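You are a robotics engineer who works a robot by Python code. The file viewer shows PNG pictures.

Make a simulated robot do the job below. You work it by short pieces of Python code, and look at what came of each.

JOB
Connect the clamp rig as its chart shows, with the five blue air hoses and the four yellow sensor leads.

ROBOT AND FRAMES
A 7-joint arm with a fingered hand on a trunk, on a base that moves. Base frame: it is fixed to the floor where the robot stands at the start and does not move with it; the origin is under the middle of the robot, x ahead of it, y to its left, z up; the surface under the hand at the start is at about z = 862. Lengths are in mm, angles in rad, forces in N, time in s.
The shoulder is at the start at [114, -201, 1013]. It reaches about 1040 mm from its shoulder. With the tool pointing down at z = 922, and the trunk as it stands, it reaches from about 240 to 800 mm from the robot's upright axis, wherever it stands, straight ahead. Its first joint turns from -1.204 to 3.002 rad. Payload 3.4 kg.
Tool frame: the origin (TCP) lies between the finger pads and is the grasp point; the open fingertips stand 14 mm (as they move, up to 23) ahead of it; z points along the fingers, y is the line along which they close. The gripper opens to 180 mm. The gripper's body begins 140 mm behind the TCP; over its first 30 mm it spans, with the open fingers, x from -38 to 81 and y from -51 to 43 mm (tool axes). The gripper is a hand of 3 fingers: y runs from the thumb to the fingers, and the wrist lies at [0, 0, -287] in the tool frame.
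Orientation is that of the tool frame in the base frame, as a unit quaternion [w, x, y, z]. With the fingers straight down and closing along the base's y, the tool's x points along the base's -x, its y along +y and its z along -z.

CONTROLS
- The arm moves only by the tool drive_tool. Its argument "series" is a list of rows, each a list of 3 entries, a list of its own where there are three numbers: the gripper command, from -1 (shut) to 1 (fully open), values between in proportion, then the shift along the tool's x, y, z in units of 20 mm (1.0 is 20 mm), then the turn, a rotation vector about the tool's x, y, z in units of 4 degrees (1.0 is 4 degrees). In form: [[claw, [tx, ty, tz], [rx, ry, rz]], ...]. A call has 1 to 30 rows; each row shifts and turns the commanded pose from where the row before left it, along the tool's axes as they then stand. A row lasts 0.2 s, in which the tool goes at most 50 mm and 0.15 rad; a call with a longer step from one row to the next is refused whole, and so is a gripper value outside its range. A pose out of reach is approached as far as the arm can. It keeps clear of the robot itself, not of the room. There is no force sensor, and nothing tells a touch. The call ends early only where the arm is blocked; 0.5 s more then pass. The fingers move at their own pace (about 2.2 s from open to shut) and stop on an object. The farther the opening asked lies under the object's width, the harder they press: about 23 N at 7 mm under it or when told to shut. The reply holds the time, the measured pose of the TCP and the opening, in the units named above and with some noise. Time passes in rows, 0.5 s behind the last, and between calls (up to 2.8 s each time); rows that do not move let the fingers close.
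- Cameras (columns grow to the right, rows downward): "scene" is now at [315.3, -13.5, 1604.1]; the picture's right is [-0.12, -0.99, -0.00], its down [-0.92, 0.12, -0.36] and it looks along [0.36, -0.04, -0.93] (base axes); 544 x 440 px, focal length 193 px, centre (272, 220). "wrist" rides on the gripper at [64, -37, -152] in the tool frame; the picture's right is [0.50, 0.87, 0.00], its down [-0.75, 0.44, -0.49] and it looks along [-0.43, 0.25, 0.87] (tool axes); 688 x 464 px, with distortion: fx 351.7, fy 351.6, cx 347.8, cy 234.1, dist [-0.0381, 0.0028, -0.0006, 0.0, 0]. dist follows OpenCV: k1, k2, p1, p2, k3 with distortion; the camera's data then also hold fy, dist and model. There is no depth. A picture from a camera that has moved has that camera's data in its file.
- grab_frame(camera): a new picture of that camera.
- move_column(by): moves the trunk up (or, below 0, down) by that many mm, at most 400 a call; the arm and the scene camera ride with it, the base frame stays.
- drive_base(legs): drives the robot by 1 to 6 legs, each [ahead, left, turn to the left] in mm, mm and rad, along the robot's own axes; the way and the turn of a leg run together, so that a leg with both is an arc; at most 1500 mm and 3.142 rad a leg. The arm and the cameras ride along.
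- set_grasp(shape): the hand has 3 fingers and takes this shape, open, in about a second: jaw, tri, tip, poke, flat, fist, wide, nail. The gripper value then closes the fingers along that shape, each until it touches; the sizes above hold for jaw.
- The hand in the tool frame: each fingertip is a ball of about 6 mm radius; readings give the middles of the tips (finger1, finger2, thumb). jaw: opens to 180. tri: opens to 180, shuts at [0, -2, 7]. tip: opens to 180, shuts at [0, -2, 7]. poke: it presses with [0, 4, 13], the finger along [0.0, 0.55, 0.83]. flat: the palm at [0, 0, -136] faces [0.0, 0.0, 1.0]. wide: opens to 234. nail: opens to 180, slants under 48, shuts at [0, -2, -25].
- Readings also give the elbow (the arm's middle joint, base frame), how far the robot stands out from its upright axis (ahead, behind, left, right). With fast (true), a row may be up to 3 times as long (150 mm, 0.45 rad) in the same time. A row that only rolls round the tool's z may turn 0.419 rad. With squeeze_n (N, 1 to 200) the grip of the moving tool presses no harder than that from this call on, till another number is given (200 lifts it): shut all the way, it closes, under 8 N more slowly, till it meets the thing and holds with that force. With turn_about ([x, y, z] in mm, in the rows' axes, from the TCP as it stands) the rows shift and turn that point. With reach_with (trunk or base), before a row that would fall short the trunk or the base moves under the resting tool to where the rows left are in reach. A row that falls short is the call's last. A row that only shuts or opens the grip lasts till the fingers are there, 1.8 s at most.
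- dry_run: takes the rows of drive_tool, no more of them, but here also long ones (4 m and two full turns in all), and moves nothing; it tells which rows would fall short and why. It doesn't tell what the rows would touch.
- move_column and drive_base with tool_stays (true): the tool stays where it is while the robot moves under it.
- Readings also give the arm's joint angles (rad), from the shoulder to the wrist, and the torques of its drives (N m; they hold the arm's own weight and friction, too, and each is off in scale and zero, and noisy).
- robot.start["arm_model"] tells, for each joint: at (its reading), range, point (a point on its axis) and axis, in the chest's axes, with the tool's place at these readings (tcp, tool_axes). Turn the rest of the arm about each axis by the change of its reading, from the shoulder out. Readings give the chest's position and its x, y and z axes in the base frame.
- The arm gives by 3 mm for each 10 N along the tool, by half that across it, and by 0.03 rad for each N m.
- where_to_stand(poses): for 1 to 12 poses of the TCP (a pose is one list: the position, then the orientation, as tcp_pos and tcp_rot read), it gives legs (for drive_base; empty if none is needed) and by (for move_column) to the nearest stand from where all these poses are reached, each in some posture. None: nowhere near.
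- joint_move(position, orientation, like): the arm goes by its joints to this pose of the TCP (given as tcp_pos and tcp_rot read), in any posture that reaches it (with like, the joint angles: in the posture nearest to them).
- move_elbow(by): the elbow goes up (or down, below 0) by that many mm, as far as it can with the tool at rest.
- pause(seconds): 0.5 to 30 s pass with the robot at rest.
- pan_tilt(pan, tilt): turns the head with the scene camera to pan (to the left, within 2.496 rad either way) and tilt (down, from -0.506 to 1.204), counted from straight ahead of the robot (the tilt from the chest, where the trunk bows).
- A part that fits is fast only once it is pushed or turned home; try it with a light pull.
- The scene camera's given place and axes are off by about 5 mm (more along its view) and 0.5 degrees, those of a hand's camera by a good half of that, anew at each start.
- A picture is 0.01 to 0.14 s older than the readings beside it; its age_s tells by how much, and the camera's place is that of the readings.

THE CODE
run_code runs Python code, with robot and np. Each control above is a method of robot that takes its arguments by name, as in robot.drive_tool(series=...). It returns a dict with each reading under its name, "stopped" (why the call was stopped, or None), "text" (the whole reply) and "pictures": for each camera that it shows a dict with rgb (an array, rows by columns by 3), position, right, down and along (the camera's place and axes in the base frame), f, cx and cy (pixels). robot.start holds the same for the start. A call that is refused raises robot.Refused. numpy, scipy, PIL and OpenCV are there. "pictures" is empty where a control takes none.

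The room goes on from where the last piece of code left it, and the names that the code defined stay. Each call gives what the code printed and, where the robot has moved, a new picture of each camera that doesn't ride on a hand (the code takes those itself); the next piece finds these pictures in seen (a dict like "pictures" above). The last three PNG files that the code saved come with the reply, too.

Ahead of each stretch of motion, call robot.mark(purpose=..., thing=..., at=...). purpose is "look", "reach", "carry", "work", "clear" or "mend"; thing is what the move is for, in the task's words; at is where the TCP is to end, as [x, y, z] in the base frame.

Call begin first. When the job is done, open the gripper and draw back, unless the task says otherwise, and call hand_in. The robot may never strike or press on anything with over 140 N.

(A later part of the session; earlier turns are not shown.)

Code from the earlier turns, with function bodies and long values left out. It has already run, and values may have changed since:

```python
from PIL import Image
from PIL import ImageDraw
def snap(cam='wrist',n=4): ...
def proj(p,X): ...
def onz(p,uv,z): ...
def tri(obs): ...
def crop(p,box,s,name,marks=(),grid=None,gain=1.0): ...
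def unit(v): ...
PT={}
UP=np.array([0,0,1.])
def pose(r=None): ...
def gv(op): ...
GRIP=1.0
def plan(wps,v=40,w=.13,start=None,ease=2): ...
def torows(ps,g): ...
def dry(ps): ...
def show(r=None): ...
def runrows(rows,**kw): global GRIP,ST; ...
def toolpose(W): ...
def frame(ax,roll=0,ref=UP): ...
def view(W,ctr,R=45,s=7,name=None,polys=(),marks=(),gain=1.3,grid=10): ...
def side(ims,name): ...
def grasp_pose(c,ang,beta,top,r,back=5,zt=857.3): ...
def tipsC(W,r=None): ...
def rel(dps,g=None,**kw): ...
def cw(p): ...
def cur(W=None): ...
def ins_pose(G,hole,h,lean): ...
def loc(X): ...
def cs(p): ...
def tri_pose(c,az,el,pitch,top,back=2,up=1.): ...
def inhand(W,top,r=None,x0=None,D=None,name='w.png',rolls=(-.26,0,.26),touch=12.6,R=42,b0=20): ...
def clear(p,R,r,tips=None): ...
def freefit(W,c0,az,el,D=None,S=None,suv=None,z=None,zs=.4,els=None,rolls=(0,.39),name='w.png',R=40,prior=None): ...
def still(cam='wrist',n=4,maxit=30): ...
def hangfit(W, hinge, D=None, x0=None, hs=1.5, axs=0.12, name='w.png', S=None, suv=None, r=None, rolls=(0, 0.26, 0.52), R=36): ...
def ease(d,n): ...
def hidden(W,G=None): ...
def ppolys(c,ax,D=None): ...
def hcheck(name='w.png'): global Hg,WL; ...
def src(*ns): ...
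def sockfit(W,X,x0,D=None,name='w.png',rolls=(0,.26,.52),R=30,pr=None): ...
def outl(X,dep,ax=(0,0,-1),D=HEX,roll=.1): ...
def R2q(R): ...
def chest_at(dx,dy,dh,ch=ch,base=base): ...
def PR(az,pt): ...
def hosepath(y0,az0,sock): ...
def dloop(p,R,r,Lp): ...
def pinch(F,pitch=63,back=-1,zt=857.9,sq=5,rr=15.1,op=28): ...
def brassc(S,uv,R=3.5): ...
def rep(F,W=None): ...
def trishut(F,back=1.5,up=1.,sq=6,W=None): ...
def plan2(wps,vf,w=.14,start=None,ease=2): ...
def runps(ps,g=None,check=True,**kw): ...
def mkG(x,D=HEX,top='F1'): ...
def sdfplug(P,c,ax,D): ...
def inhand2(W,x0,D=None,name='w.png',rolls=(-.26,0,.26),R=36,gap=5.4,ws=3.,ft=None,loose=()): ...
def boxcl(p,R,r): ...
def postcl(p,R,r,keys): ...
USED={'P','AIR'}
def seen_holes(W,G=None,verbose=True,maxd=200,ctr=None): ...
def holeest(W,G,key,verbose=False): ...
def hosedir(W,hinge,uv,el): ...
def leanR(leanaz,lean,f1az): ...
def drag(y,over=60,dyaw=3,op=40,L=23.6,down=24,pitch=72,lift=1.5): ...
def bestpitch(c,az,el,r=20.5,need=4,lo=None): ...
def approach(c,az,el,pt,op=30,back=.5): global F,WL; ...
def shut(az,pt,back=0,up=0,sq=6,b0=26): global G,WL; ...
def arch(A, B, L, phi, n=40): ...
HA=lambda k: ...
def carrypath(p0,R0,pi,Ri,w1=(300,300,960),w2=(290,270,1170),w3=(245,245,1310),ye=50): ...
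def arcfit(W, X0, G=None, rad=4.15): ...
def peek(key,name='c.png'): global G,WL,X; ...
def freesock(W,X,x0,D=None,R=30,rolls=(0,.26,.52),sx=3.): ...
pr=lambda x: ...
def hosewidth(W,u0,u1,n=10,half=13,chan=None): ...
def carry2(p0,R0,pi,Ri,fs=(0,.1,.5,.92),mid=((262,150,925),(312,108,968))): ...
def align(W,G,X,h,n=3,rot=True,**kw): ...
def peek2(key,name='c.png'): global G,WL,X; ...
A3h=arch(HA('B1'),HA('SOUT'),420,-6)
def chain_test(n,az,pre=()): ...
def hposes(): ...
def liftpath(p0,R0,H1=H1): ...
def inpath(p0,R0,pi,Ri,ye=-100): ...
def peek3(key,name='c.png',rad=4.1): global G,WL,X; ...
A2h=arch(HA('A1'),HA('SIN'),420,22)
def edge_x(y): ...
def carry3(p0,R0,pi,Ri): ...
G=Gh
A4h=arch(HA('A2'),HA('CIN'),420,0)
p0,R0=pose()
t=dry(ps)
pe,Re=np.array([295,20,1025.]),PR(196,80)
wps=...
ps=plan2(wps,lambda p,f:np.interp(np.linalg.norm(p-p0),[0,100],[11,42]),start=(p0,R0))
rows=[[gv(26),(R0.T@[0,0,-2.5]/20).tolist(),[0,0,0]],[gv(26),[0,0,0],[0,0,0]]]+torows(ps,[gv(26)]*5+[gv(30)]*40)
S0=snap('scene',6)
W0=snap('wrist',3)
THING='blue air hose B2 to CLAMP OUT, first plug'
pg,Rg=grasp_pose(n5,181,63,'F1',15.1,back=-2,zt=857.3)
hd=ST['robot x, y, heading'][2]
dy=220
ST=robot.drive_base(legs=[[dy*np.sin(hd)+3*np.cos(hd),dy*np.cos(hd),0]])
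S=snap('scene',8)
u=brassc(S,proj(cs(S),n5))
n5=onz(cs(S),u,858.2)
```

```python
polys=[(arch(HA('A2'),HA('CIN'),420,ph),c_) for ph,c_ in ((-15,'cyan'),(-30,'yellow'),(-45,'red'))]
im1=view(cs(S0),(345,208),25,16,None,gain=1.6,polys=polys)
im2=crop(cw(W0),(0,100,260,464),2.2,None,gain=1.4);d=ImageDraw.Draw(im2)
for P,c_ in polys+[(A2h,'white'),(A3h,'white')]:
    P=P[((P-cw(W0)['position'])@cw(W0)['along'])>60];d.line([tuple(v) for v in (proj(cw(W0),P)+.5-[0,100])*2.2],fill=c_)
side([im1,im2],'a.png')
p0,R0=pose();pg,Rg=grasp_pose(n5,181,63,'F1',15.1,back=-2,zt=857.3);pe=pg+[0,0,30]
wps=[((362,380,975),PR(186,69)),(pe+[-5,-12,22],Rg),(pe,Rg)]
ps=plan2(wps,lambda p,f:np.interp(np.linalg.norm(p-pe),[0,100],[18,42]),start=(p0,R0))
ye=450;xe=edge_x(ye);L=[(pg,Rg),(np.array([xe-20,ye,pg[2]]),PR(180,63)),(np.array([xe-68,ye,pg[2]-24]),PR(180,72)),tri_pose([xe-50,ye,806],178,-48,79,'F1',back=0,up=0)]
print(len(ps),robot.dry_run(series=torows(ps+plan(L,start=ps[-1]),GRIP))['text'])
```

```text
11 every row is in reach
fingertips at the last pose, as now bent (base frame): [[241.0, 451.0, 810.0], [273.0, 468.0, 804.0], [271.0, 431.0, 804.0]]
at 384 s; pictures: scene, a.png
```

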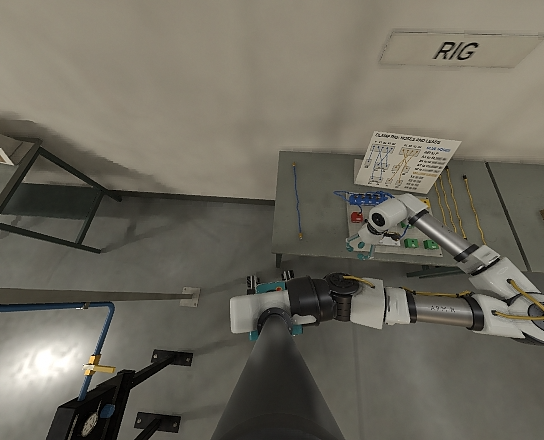

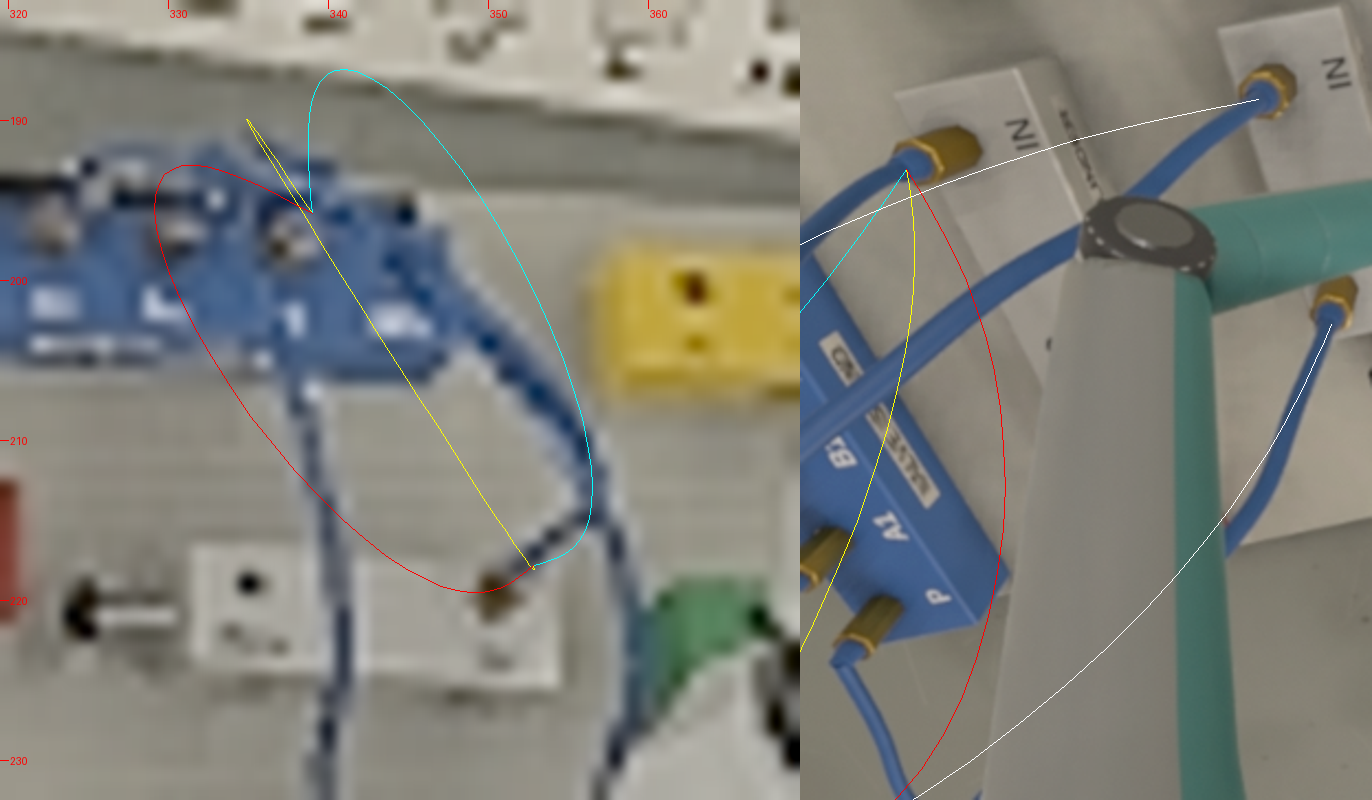

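```python
runps(ps,g=gv(30))
WL=still(maxit=3);S=snap('scene',8);S5=S
F=freefit(WL,n5,181,0,z=858.2,els=1.5,name=None);print(F['c'],F['az'],F['el'])
side([F['im'],view(cw(WL),(340,215),140,3,None,gain=1.4)],'a.png');view(cs(S),np.array([500,20,1000.]),40,11,'b.png',gain=1.5,polys=[(A2h,'yellow'),(A3h,'red')])
pg,Rg=grasp_pose(F['c'],F['az'],63,'F1',15.1,back=-2,zt=857.3);L[0]=(pg,Rg);print(dry(plan(L)))
```

```text
t 387.4 tcp [416.3, 464.3, 896.8] open 29.8 tips [[18.0, 9.7, 6.9], [-18.3, 10.9, 7.2], [0.3, -21.5, 6.3]] 
  q [1.103, 0.939, -1.278, 1.841, -1.489, 1.801, 2.046] tq [19.29, 4.93, 8.82, 1.36, 0.94, 0.48, -0.04] elbow [369.7, 161.4, 1151.3] stop None
  rows 10 err [ 1.61  0.43 -0.61] [ 0.26 -0.18  0.07]
  fit [420.93, 460.45, 858.14, 181.34, 0.16, 0.68, -0.3, 0.18] 0.0446
  fit [420.94, 460.52, 858.17, 181.5, 0.14, 0.94, -0.32, 0.15] 0.0506
[420.93 460.45 858.14] 181.3396147369012 0.16356886177563568
every row is in reach
fingertips at the last pose, as now bent (base frame): [[239.0, 451.0, 811.0], [271.0, 468.0, 805.0], [269.0, 431.0, 805.0]]
at 387 s; pictures: scene, a.png, b.png
```

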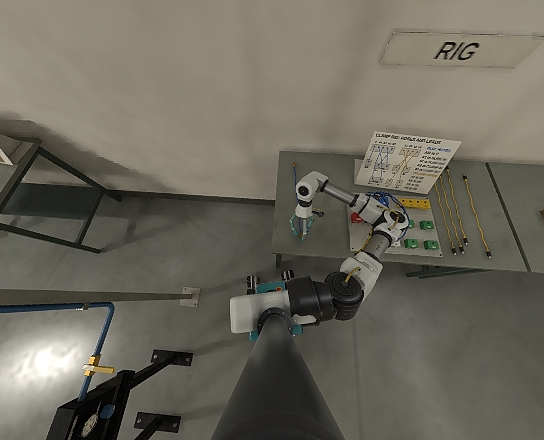

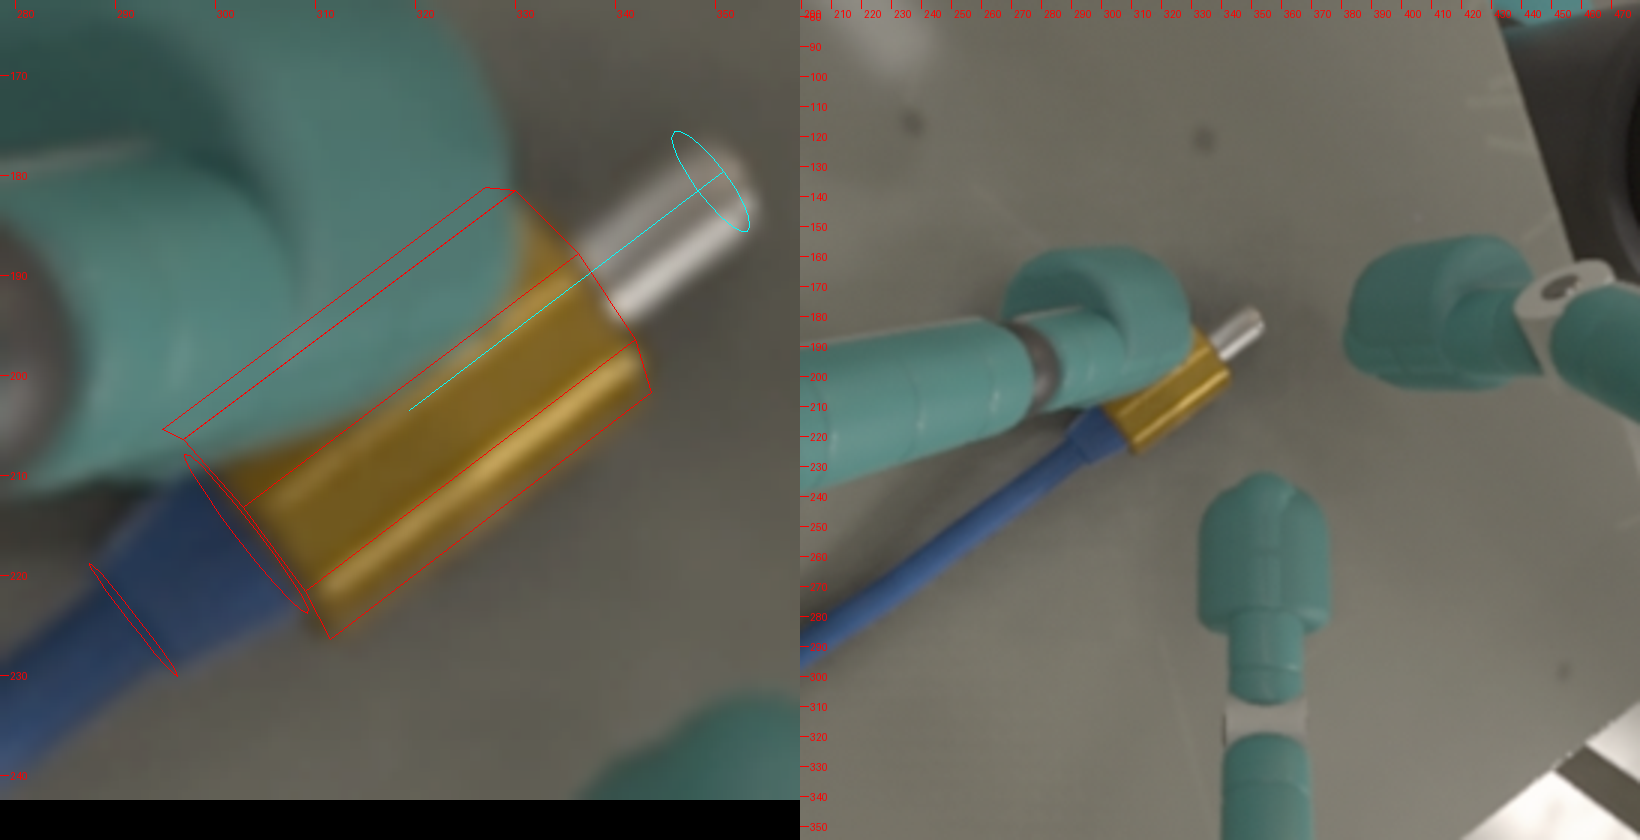

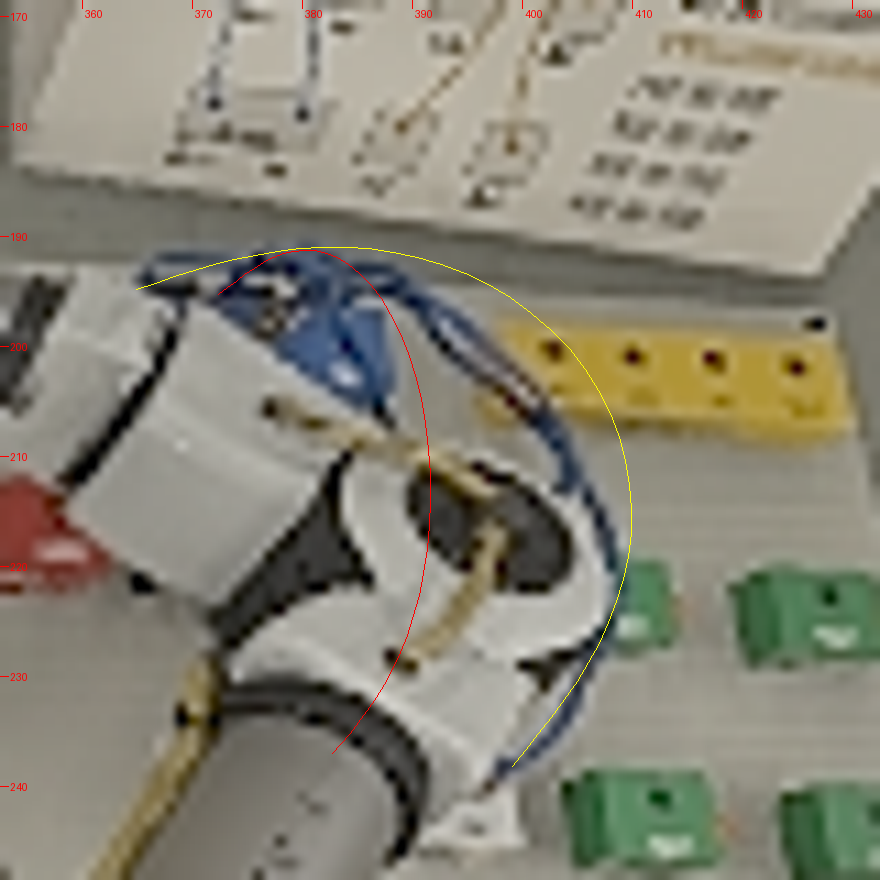

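```python
pg,Rg=pinch(F,back=-2,zt=857.3,sq=5)
WL=snap('wrist',2);ft=tipsC(WL);print(ft.round(1));im0=view(cw(WL),(340,215),100,4,None,gain=1.4)
sep=np.linalg.norm(ft[1]-ft[2]);print(sep)
if sep>21 and ft[1:,2].max()<860:
    drag(450,over=64,dyaw=-1,lift=0.8)
    WL=still(maxit=12);S=snap('scene',8);print(toolpose(WL)[0],WL['it'])
side([im0,view(cw(WL),(300,250),140,3,None,gain=1.4)],'a.png')
```

```text
t 389.9 tcp [415.0, 460.9, 867.9] open 12.9 tips [[7.6, 4.0, 5.9], [-13.1, 9.4, 7.5], [-0.2, -10.9, 6.4]] 
  q [1.068, 0.93, -1.299, 1.812, -1.529, 1.772, 2.011] tq [18.91, 6.04, 8.91, 1.77, 0.73, 0.34, -0.14] elbow [366.6, 163.9, 1142.4] stop None
[[403.6 461.2 867.6]
 [416.  476.5 859.3]
 [416.2 452.5 860.7]]
24.077167607507278
at 390 s; pictures: scene, a.png
```

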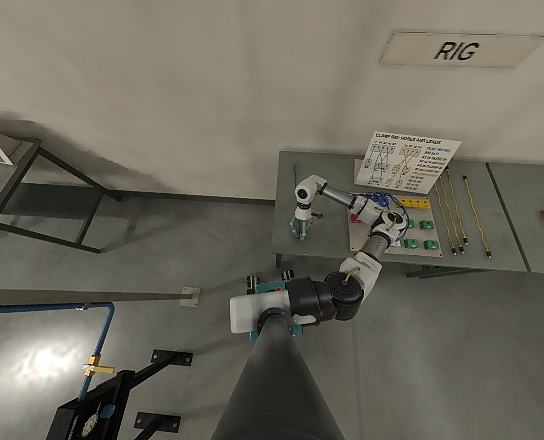

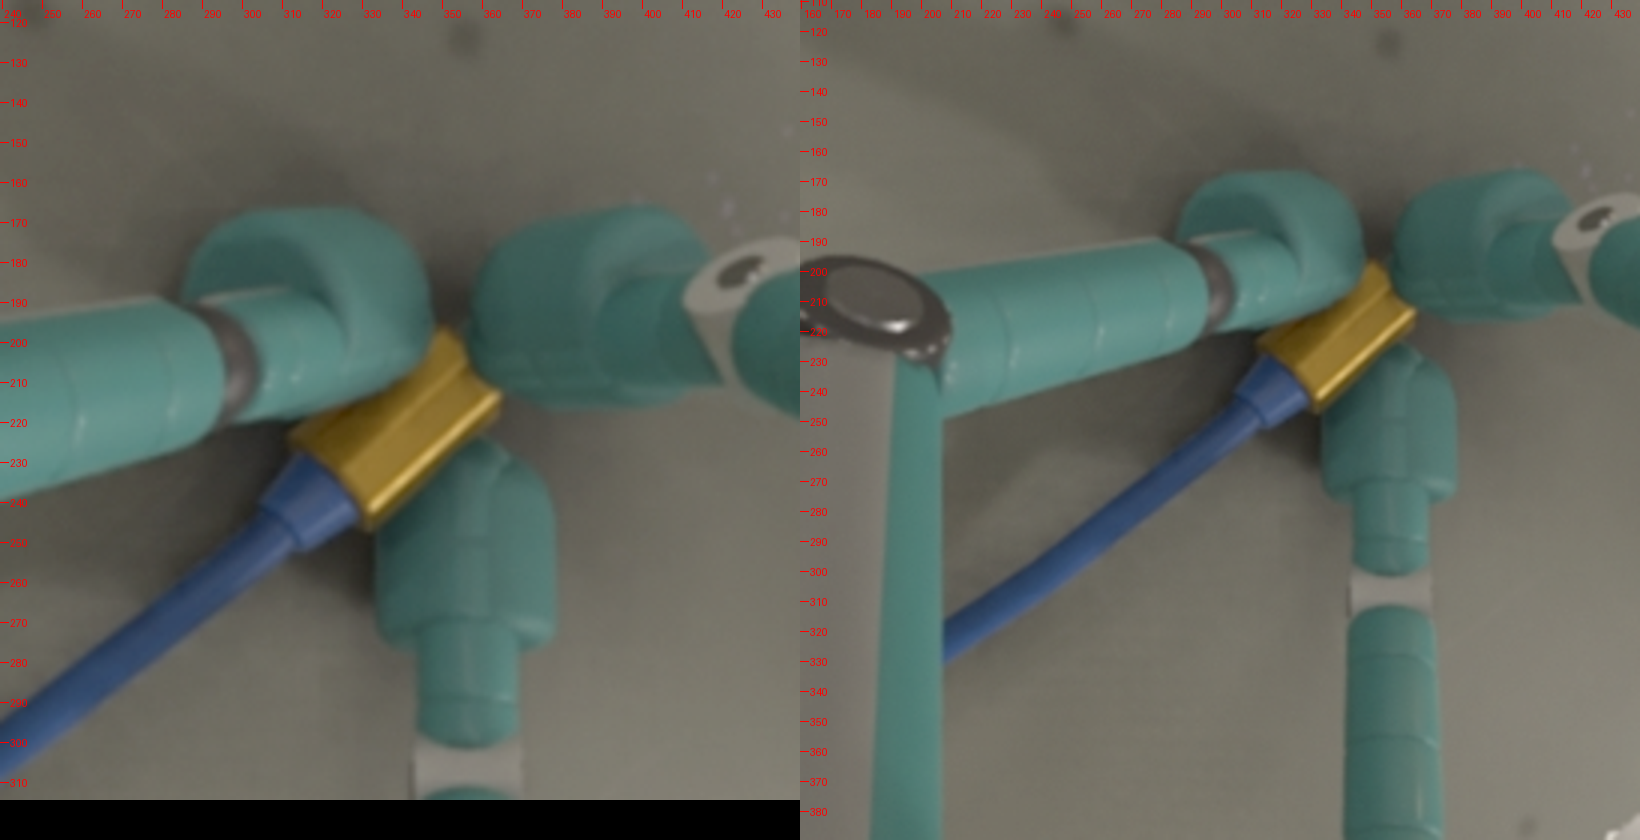

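```python
drag(450,over=66,dyaw=-1,lift=0.3)
WL=still(maxit=12);S=snap('scene',8);print(toolpose(WL)[0],WL['it'])
side([view(cw(WL),(300,250),140,3,None,gain=1.4)],'a.png')
```

```text
[0.7, 0.8, 0.9, 0.9, 1.0, 1.1, 1.1, 10.0, 22.5, 99, 99, 99]
t 393.5 tcp [234.2, 447.7, 845.0] open 40.1 tips [[22.7, 13.2, 7.5], [-22.5, 14.1, 6.8], [-0.7, -25.7, 7.0]] 
  q [0.855, 1.171, -1.347, 2.436, -1.803, 1.553, 2.388] tq [11.04, 8.45, 5.85, 3.37, 0.96, 0.32, -0.14] elbow [282.0, 97.7, 1147.3] stop None
[235.05 447.12 844.32] 6
at 395 s; pictures: scene, a.png
```

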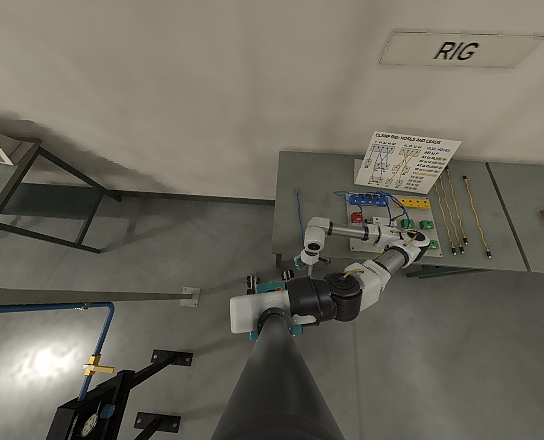

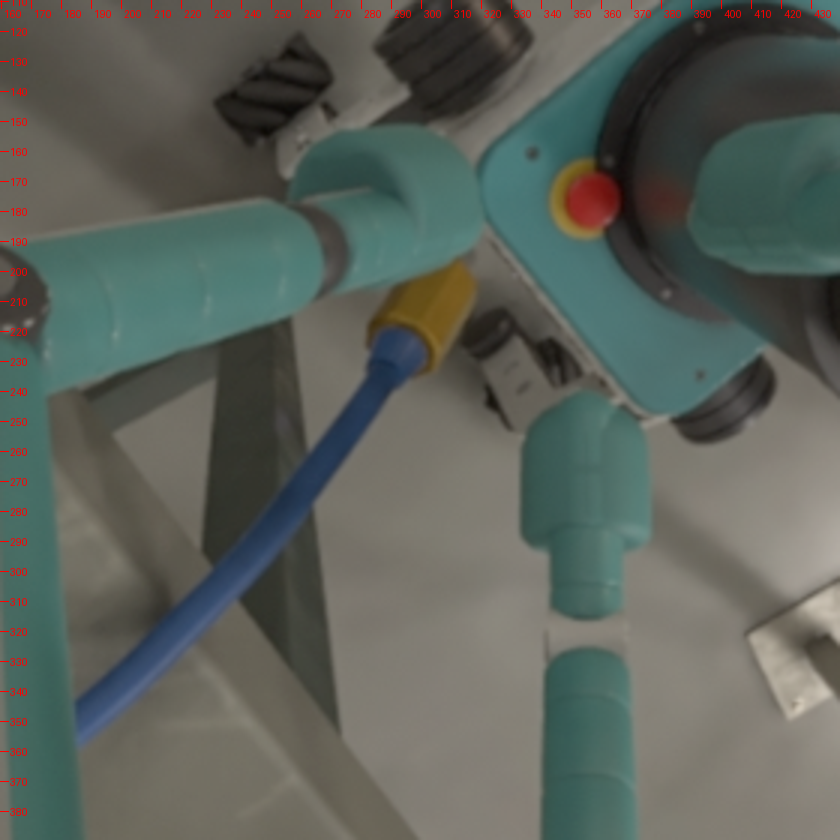

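```python
WL=snap('wrist',6);S=snap('scene',8);S5=S
F=freefit(WL,onz(cw(WL),(300,215),800),180,-52,name=None);print(F['c'],F['az'],F['el'])
print([onz(cw(WL),uv,854.3).round(1) for uv in((187,350),(205,335),(222,318))],[(onz(cw(WL),uv,851)[0]-edge_x(onz(cw(WL),uv,851)[1])).round(1) for uv in((190,287),(240,350))])
suv=brassc(S,proj(cs(S),F['c']));print(suv,tri([(cw(WL),proj(cw(WL),F['c'])),(cs(S),suv)]))
c=F['c']+4*unit(cw(WL)['position']-F['c']);print(c)
for pt in (74,77,80,83,86): print(pt,clear(*tri_pose(c,178,F['el'],pt,'F1',back=2,up=0),20).get('table'),dry([pose(),tri_pose(c,178,F['el'],pt,'F1',back=2,up=0)])[:110])
side([F['im'],view(cs(S),np.array([500,20,1000.]),40,10,None,gain=1.5,polys=[(A2h,'yellow'),(A3h,'red')])],'a.png')
```

```text
fit [259.19, 450.03, 792.69, 180.23, -52.53, -0.11, -0.99, 0.65] 0.0264
  fit [259.19, 450.03, 792.69, 180.23, -52.53, 0.67, -0.99, 0.65] 0.0264
[259.19 450.03 792.69] 180.22751133055425 -52.529369725395924
[array([335.5, 453.4, 854.3]), array([324.4, 452.1, 854.3]), array([313.1, 449.7, 854.3])] [np.float64(5.9), np.float64(7.0)]
[303.63 267.78] (array([256.27, 448.83, 794.56]), [2.8759120139690904, 2.875912013969105])
[259.01 448.77 796.48]
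74 -4.2 every row is in reach
fingertips at the last pose, as now bent (base frame): [[236.0, 449.0, 805.0], [275.0, 4
77 -0.6 every row is in reach
fingertips at the last pose, as now bent (base frame): [[235.0, 449.0, 804.0], [275.0, 4
80 3.0 every row is in reach
fingertips at the last pose, as now bent (base frame): [[235.0, 449.0, 802.0], [275.0, 4
83 6.4 every row is in reach
fingertips at the last pose, as now bent (base frame): [[235.0, 449.0, 801.0], [275.0, 4
86 9.8 every row is in reach
fingertips at the last pose, as now bent (base frame): [[235.0, 449.0, 800.0], [275.0, 4
at 395 s; pictures: scene, a.png
```

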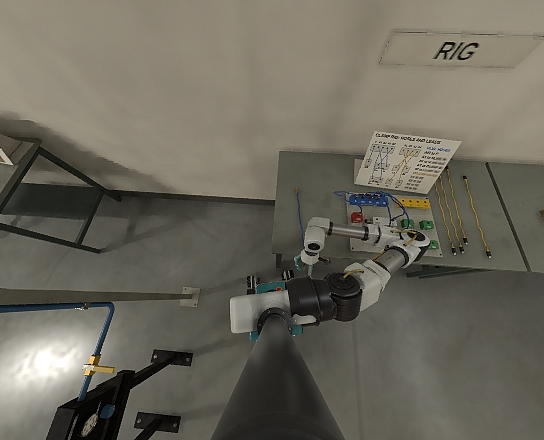

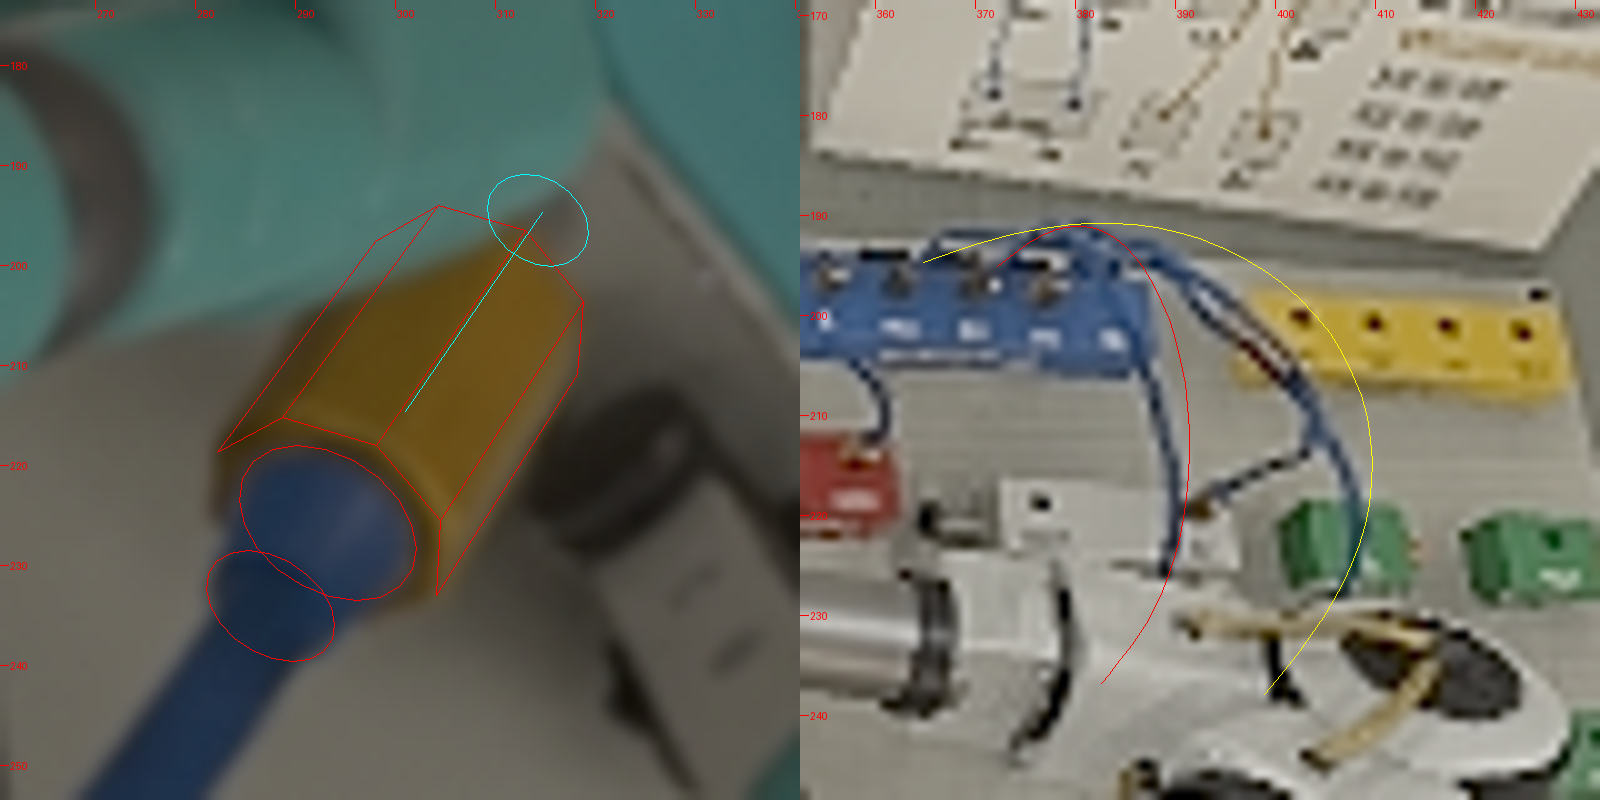

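```python
pt=78;pg,Rg=tri_pose(c,179,-52,pt,'F1',back=2,up=0)
robot.mark(purpose='reach',thing=THING,at=pg.tolist())
ps=plan([(pg-Rg[:,2]*16+[-8,0,0],Rg),(pg,Rg)],v=16,w=.12,start=cur(WL),ease=1);print([min(clear(p,R,22).values(),default=99) for p,R in ps])
runps(ps,g=gv(29));Wo,Fo=WL,F
def look(c,name='a.png',rolls=(0.,.39)):
    global WL,F
    WL=snap('wrist',3);F=freefit(WL,c,F['az'],F['el'],name=None,rolls=rolls,D=F['D']);print(F['c'],F['az'],F['el']);rep(F)
    off=F['c']-tipsC(WL).mean(0);u,v=frame(F['ax'],0,UP);print('along',off@F['ax'],'up',off@u,'side',off@v)
    side([F['im'],view(cw(WL),(330,215),90,4.5,None,gain=1.4)],name)
look(c)
```

```text
[99, 99, 20.4, 11.5, 3.2, -0.7]
t 396.1 tcp [261.8, 448.6, 804.1] open 28.9 tips [[18.2, 10.1, 6.6], [-17.6, 9.8, 6.9], [0.0, -20.6, 7.4]] 
  q [0.845, 1.154, -1.405, 2.391, -1.955, 1.484, 2.405] tq [10.66, 7.92, 5.7, 3.91, 0.83, 0.22, -0.06] elbow [288.4, 99.9, 1140.2] stop None
  rows 5 err [ 0.04 -0.12 -1.1 ] [-0.13  0.11  0.12]
  fit [258.17, 447.86, 798.68, 180.59, -56.3, -0.02, -0.01, 0.05] 0.0452
  fit [258.17, 447.86, 798.69, 180.62, -56.29, 0.76, -0.02, 0.05] 0.0453
[258.17 447.86 798.68] 180.59308639995052 -56.30339748269888
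along [ 6.7 -4.6 -3.6] dist [17.7 21.7 20.3] centre off [-1.76 -0.9   0.57]
along 0.5099419332578708 up 1.7879884804906365 side -0.8785957002495399
at 396 s; pictures: scene, a.png
```

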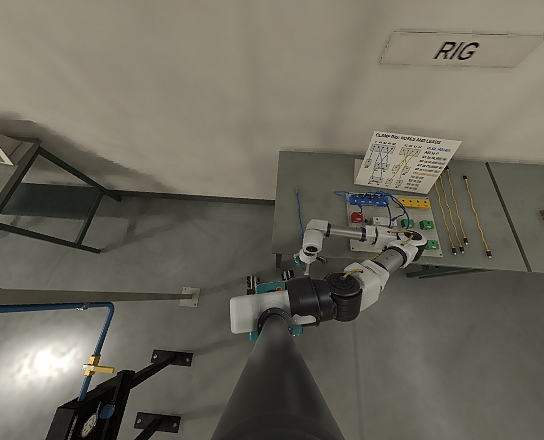

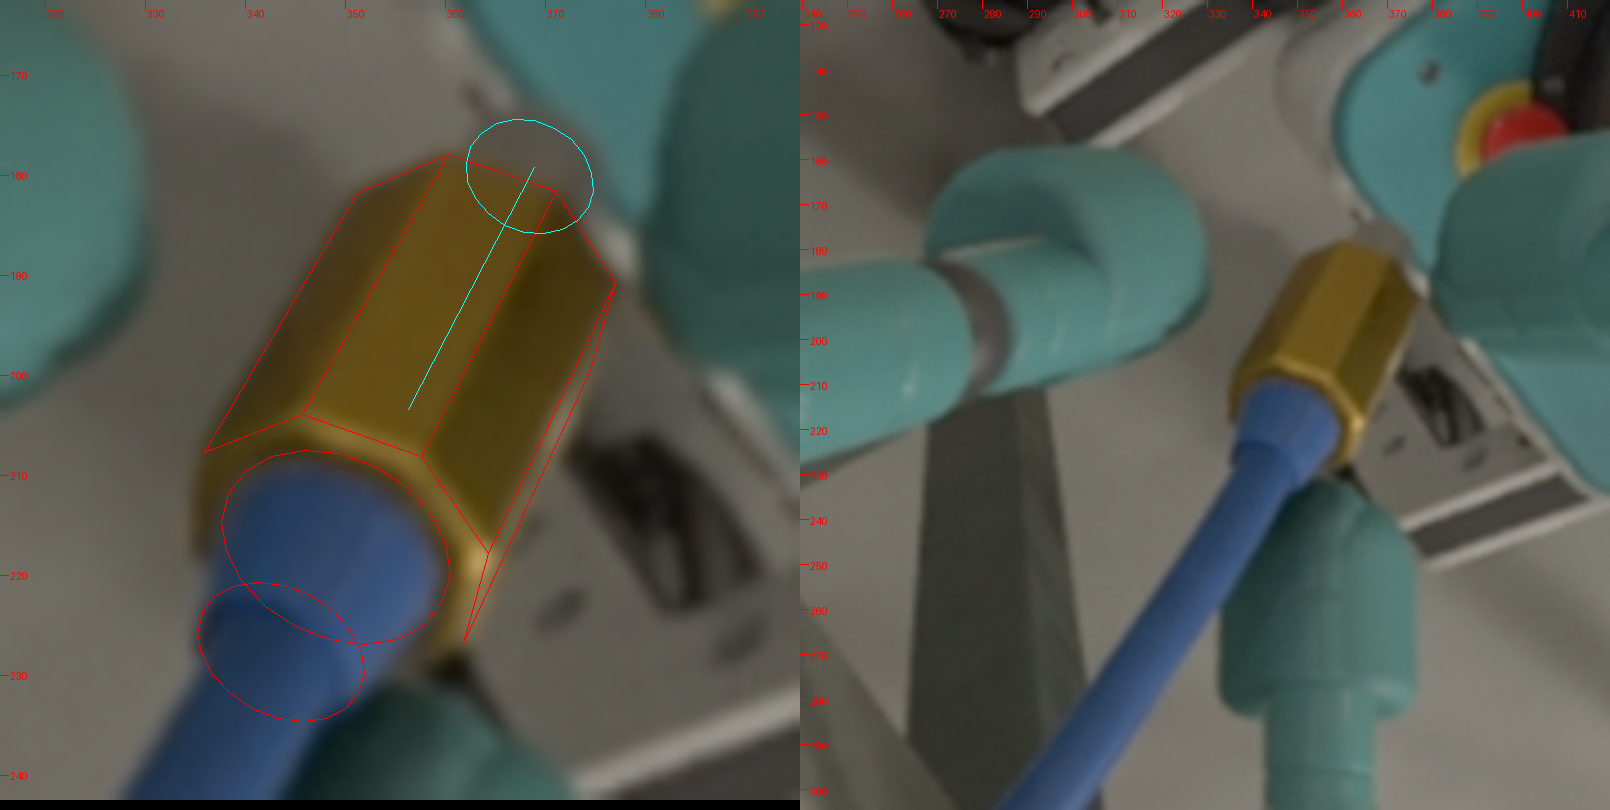

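```python
pg,Rg=tri_pose(F['c'],180,F['el'],78,'F1',back=2.5,up=0)
H1=(np.array([246,332,1310.]),PR(238,90));ps=liftpath(pg,Rg,H1);t=dry([pose()]+ps);print(len(ps),t)
assert t.startswith('every')
ps=plan([(pg,Rg)],v=5,w=.06,start=cur(WL),ease=1);rows=torows(ps,GRIP);rows[-1][0]=-1;rows+=[[-1,[0,0,0],[0,0,0]]]*2
runrows(rows,squeeze_n=6);show();WL=snap('wrist',3);G=inhand(WL,'F1',name=None,x0=[3,-1,0,22,0,0,0,0])
side([G['im'],view(cw(WL),(340,215),90,4.5,None,gain=1.4)],'a.png')
```

```text
20 would fall short: row 16, 17, 18, 19, 20 (row 16: joint 1, 6 at its end (1 is at the shoulder); short by 24.0 mm and 0.07 rad; another posture of the arm reaches the last pose; with reach_with the robot looks for a place from which the rows are in reach)
fingertips at the last pose, as now bent (base frame): [[236.0, 315.0, 1304.0], [237.0, 351.0, 1304.0], [267.0, 332.0, 1304.0]]
Traceback (most recent call last):
  File "code263", line 3, in <module>
    assert t.startswith('every')
           ~~~~~~~~~~~~^^^^^^^^^
AssertionError
at 396 s; pictures: scene
```

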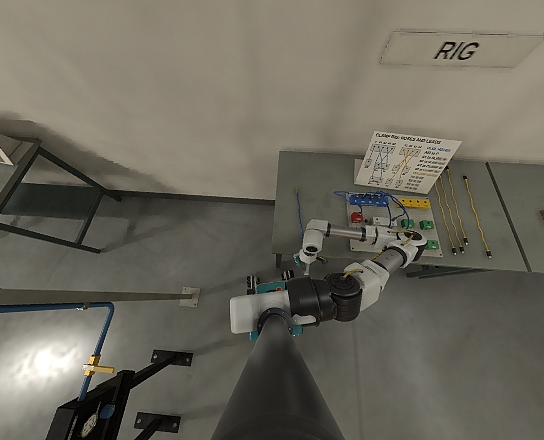

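```python
def liftpath2(p0,R0,H,y1=-55,y2=-110,pt=(76,76,80),az=(182,190,210)):
    wps=[((p0[0]+8,p0[1]-8,890),PR(az[0],pt[0])),((296,p0[1]+y1,1010),PR(az[1],pt[1])),((292,p0[1]+y2,1175),PR(az[2],pt[2])),H]
    return plan2(wps,lambda p,f:np.interp(p[2],[820,900,1130,1270],[22,42,42,20]),start=(p0,R0))
for H,kw in (((np.array([243,290,1310.]),PR(245,90)),{}),((np.array([243,260,1310.]),PR(245,90)),dict(y1=-70,y2=-135)),((np.array([243,290,1310.]),PR(235,100)),dict(pt=(76,82,92))),((np.array([243,290,1310.]),PR(260,90)),dict(az=(184,200,228)))):
    ps=liftpath2(pg,Rg,H,**kw);print(H[0],kw,len(ps),dry([pose()]+ps)[:130])
```

```text
[ 243.  290. 1310.] {} 20 would fall short: row 13, 14, 15, 16, 17, 18, 19, 20 (row 13: joint 1, 6 at its end (1 is at the shoulder); short by 8.0 mm and 0.
[ 243.  260. 1310.] {'y1': -70, 'y2': -135} 20 would fall short: row 12, 13, 14, 15, 16, 17, 18, 19, 20 (row 12: joint 1, 6 at its end (1 is at the shoulder); short by 11.0 mm a
[ 243.  290. 1310.] {'pt': (76, 82, 92)} 20 would fall short: row 8 (row 8: joint 4, 6 at its end (1 is at the shoulder); short by 20.0 mm and 0.035 rad; another posture of t
[ 243.  290. 1310.] {'az': (184, 200, 228)} 20 would fall short: row 13, 14, 15, 16, 17, 18, 19, 20 (row 13: joint 1, 6 at its end (1 is at the shoulder); short by 5.0 mm and 0.
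at 396 s; pictures: scene
```

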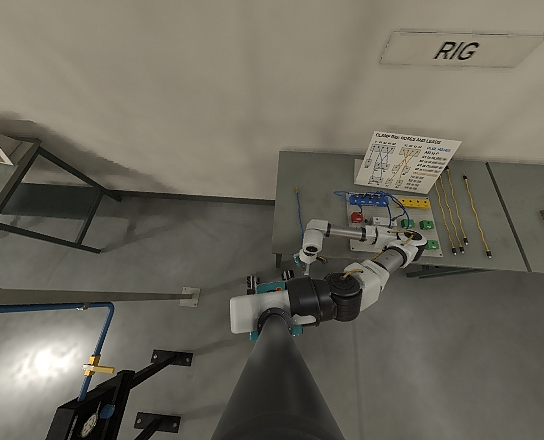

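```python
ST=robot.move_elbow(by=200);show()
ps=liftpath(pg,Rg,H1);t=dry([pose()]+ps);print(len(ps),t[:150])
look(F['c'])
```

```text
t 398.3 tcp [261.3, 449.9, 804.2] open 28.9 tips [[18.2, 10.1, 6.6], [-17.6, 9.8, 6.9], [0.0, -20.6, 7.4]] 
  q [1.854, 0.845, -2.553, 2.396, -1.834, 0.909, 2.662] tq [15.69, -2.27, 4.64, 2.48, 0.81, 0.17, -0.17] elbow [406.3, 178.8, 1298.4] stop None
20 would fall short: row 15, 16, 17, 18, 19, 20 (row 15: joint 1, 6 at its end (1 is at the shoulder); short by 6.0 mm and 0.017 rad; another posture of 
  fit [258.65, 447.57, 797.9, 181.11, -56.19, 0.0, -0.1, 0.1] 0.0472
  fit [258.65, 447.57, 797.9, 181.1, -56.19, 0.79, -0.1, 0.1] 0.0472
[258.65 447.57 797.9 ] 181.10562984639782 -56.192580541366645
along [ 6.1 -5.4 -4.3] dist [17.7 22.2 19.8] centre off [-2.15 -1.49  0.01]
along 1.202544422115796 up 1.8194666772546144 side -1.4514107679842831
at 398 s; pictures: scene, a.png
```

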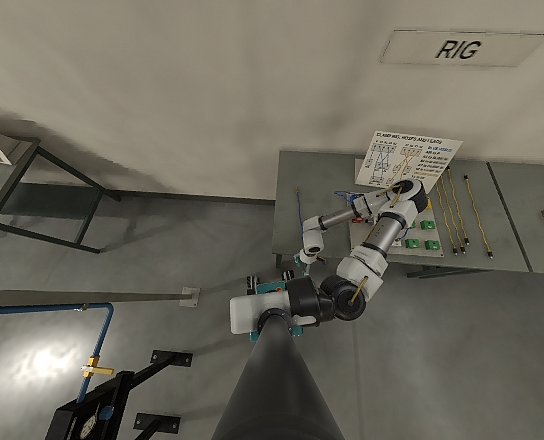

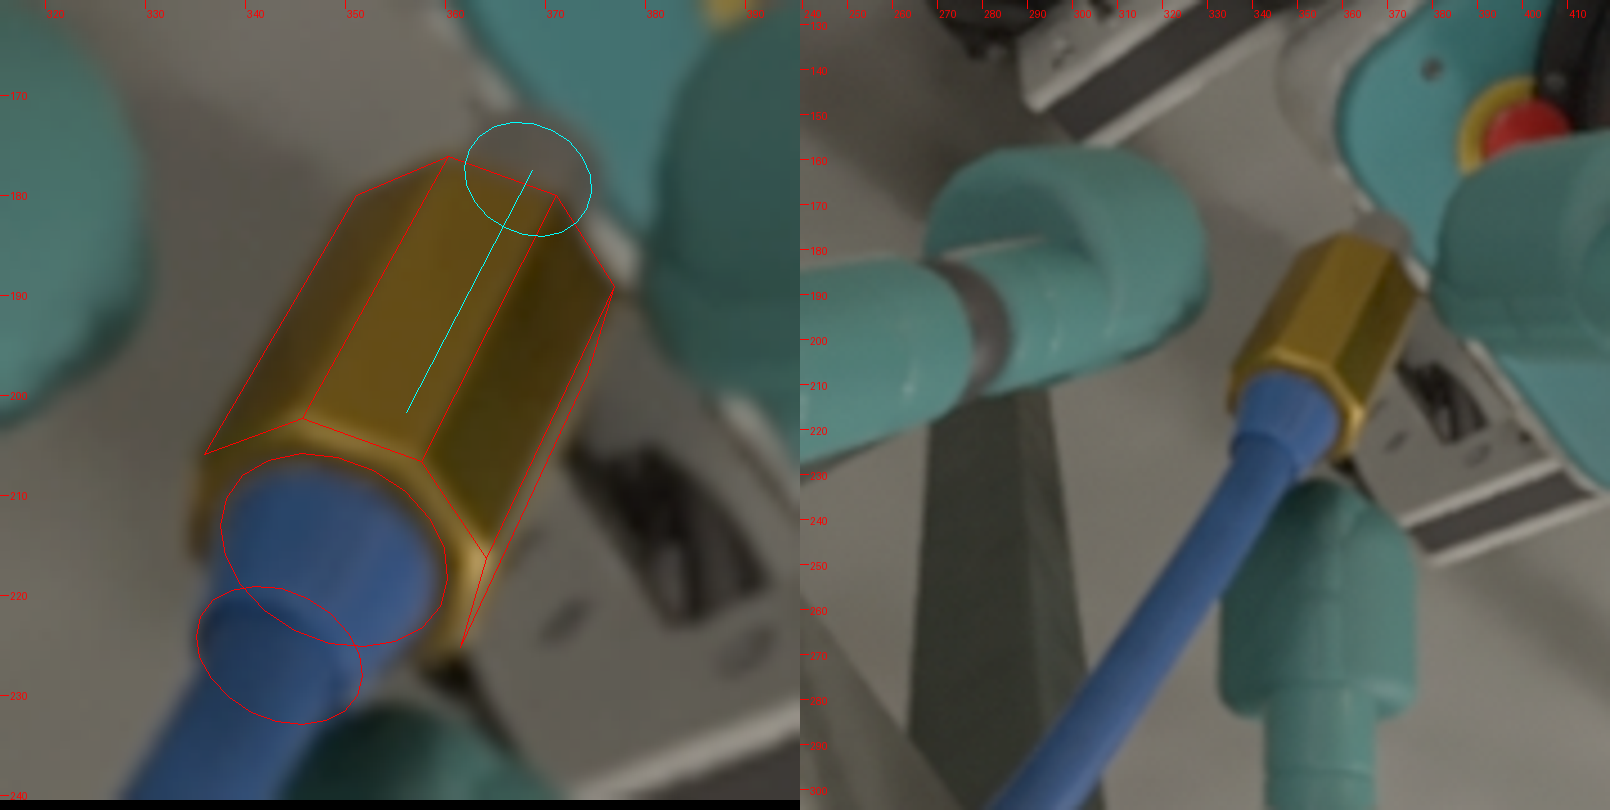

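```python
pg,Rg=tri_pose(F['c'],180,F['el'],78,'F1',back=2.5,up=0);ok=[]
for y1,y2,yH in ((-35,-65,332),(-70,-120,290),(-100,-150,270),(-130,-170,260)):
  for azs in ((180,184,195,215),(182,190,210,245),(185,205,235,265)):
    for pts in ((76,72,70,78),(76,76,80,90)):
        H=(np.array([246,yH,1310.]),PR(azs[3],pts[3]));ps=liftpath2(pg,Rg,H,y1,y2,pts,azs);t=dry([pose()]+ps)
        print(y1,y2,yH,azs,pts,t[:5] if t.startswith('every') else t[18:100].split(';')[0][-75:])
        if t.startswith('every'): ok.append((y1,y2,yH,azs,pts))
```

```text
-35 -65 332 (180, 184, 195, 215) (76, 72, 70, 78) 5, 16, 17, 18, 19, 20 (row 15: joint 1, 6 at its end (1 is at the shoulder)
-35 -65 332 (180, 184, 195, 215) (76, 76, 80, 90) 5, 16, 17, 18, 19, 20 (row 15: joint 1, 6 at its end (1 is at the shoulder)
-35 -65 332 (182, 190, 210, 245) (76, 72, 70, 78) ow 16, 17, 18, 19, 20 (row 16: joint 1, 6 at its end (1 is at the shoulder)
-35 -65 332 (182, 190, 210, 245) (76, 76, 80, 90) 5, 16, 17, 18, 19, 20 (row 15: joint 1, 6 at its end (1 is at the shoulder)
-35 -65 332 (185, 205, 235, 265) (76, 72, 70, 78) ow 16, 17, 18, 19, 20 (row 16: joint 1, 6 at its end (1 is at the shoulder)
-35 -65 332 (185, 205, 235, 265) (76, 76, 80, 90) 5, 16, 17, 18, 19, 20 (row 15: joint 1, 6 at its end (1 is at the shoulder)
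-70 -120 290 (180, 184, 195, 215) (76, 72, 70, 78)  14, 15, 16, 17, 18, 19, 20 (row 13: joint 1, 6 at its end (1 is at the sho
-70 -120 290 (180, 184, 195, 215) (76, 76, 80, 90)  14, 15, 16, 17, 18, 19, 20 (row 13: joint 1, 6 at its end (1 is at the sho
-70 -120 290 (182, 190, 210, 245) (76, 72, 70, 78)  14, 15, 16, 17, 18, 19, 20 (row 13: joint 1, 6 at its end (1 is at the sho
-70 -120 290 (182, 190, 210, 245) (76, 76, 80, 90)  14, 15, 16, 17, 18, 19, 20 (row 13: joint 1, 6 at its end (1 is at the sho
-70 -120 290 (185, 205, 235, 265) (76, 72, 70, 78)  15, 16, 17, 18, 19, 20 (row 14: joint 1, 6 at its end (1 is at the shoulde
-70 -120 290 (185, 205, 235, 265) (76, 76, 80, 90)  14, 15, 16, 17, 18, 19, 20 (row 13: joint 1, 6 at its end (1 is at the sho
-100 -150 270 (180, 184, 195, 215) (76, 72, 70, 78)  13, 14, 15, 16, 17, 18, 19, 20 (row 12: joint 3, 6 at its end (1 is at the
-100 -150 270 (180, 184, 195, 215) (76, 76, 80, 90) every
-100 -150 270 (182, 190, 210, 245) (76, 72, 70, 78)  13, 14, 15, 16, 17, 18, 19 (row 12: joint 1, 3, 6 at its end (1 is at the 
-100 -150 270 (182, 190, 210, 245) (76, 76, 80, 90) every
-100 -150 270 (185, 205, 235, 265) (76, 72, 70, 78)  14, 15, 16, 17, 18, 19, 20 (row 13: joint 1, 6 at its end (1 is at the sho
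-100 -150 270 (185, 205, 235, 265) (76, 76, 80, 90)  13, 14, 15, 16, 17, 18, 19 (row 12: joint 1, 6 at its end (1 is at the sho
-130 -170 260 (180, 184, 195, 215) (76, 72, 70, 78) every
-130 -170 260 (180, 184, 195, 215) (76, 76, 80, 90) every
-130 -170 260 (182, 190, 210, 245) (76, 72, 70, 78) every
-130 -170 260 (182, 190, 210, 245) (76, 76, 80, 90) every
-130 -170 260 (185, 205, 235, 265) (76, 72, 70, 78)  13, 14, 15, 16, 17, 18, 19 (row 12: joint 3, 6 at its end (1 is at the sho
-130 -170 260 (185, 205, 235, 265) (76, 76, 80, 90) every
at 398 s; pictures: scene
```

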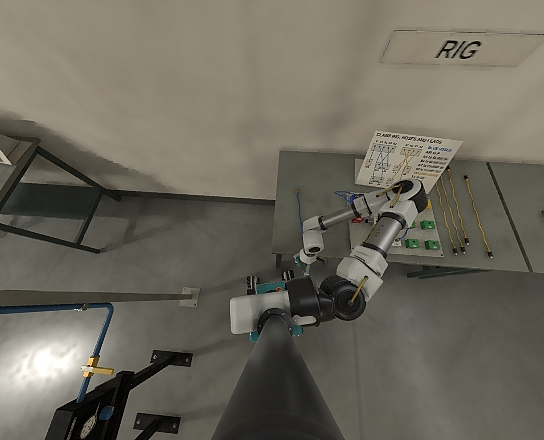

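```python
ps=plan([(pg,Rg)],v=5,w=.06,start=cur(WL),ease=1);rows=torows(ps,GRIP);rows[-1][0]=-1;rows+=[[-1,[0,0,0],[0,0,0]]]*2
runrows(rows,squeeze_n=6);show();WL=snap('wrist',3);G=inhand(WL,'F1',name=None,x0=[3,-1,0,22,0,0,0,0])
side([G['im'],view(cw(WL),(340,215),90,4.5,None,gain=1.4)],'a.png')
H=(np.array([246,260,1310.]),PR(245,90));ps=liftpath2(*pose(),H,-130,-170,(76,76,80,90),(182,190,210,245));print(dry(ps))
hole=loc(PT['B2'])
for ln in (280,295,310):
    pf,Rf=ins_pose(mkG([4,1,0,8,-4,0,0,0]),hole,-12,ln);print(ln,dloop(pf,Rf,13,A2h),dloop(pf,Rf,13,arch(HA('A2'),HA('CIN'),420,-20)),postcl(pf,Rf,18,['A2','CIN']),boxcl(pf,Rf,13))
```

```text
t 399.6 tcp [261.1, 446.9, 808.0] open 13.1 tips [[11.5, 5.1, 7.0], [-11.7, 7.3, 6.7], [0.0, -11.3, 5.9]] 
  q [1.874, 0.895, -2.527, 2.421, -1.806, 0.96, 2.611] tq [15.29, -1.65, 5.35, 2.61, 0.75, 0.22, -0.13] elbow [394.7, 163.5, 1292.6] stop None
  fit [3.78, 0.15, 1.28, 17.36, -1.31, -0.11, 0.45, -0.37] 0.0604 [11.89 12.35 12.7 ] tip [ 6.78  5.07 32.54]
centre [ 0.44  2.04 10.13] axis [0.27 0.13 0.95] tip [ 6.78  5.07 32.54]
every row is in reach
fingertips at the last pose, as now bent (base frame): [[238.0, 249.0, 1303.0], [235.0, 271.0, 1302.0], [254.0, 262.0, 1304.0]]
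280 27.0 19.0 {'A2': 13.7} 15.9
295 34.0 13.0 {'A2': 6.3} 14.9
310 35.0 6.0 {'A2': -1.5} 14.2
at 400 s; pictures: scene, a.png
```

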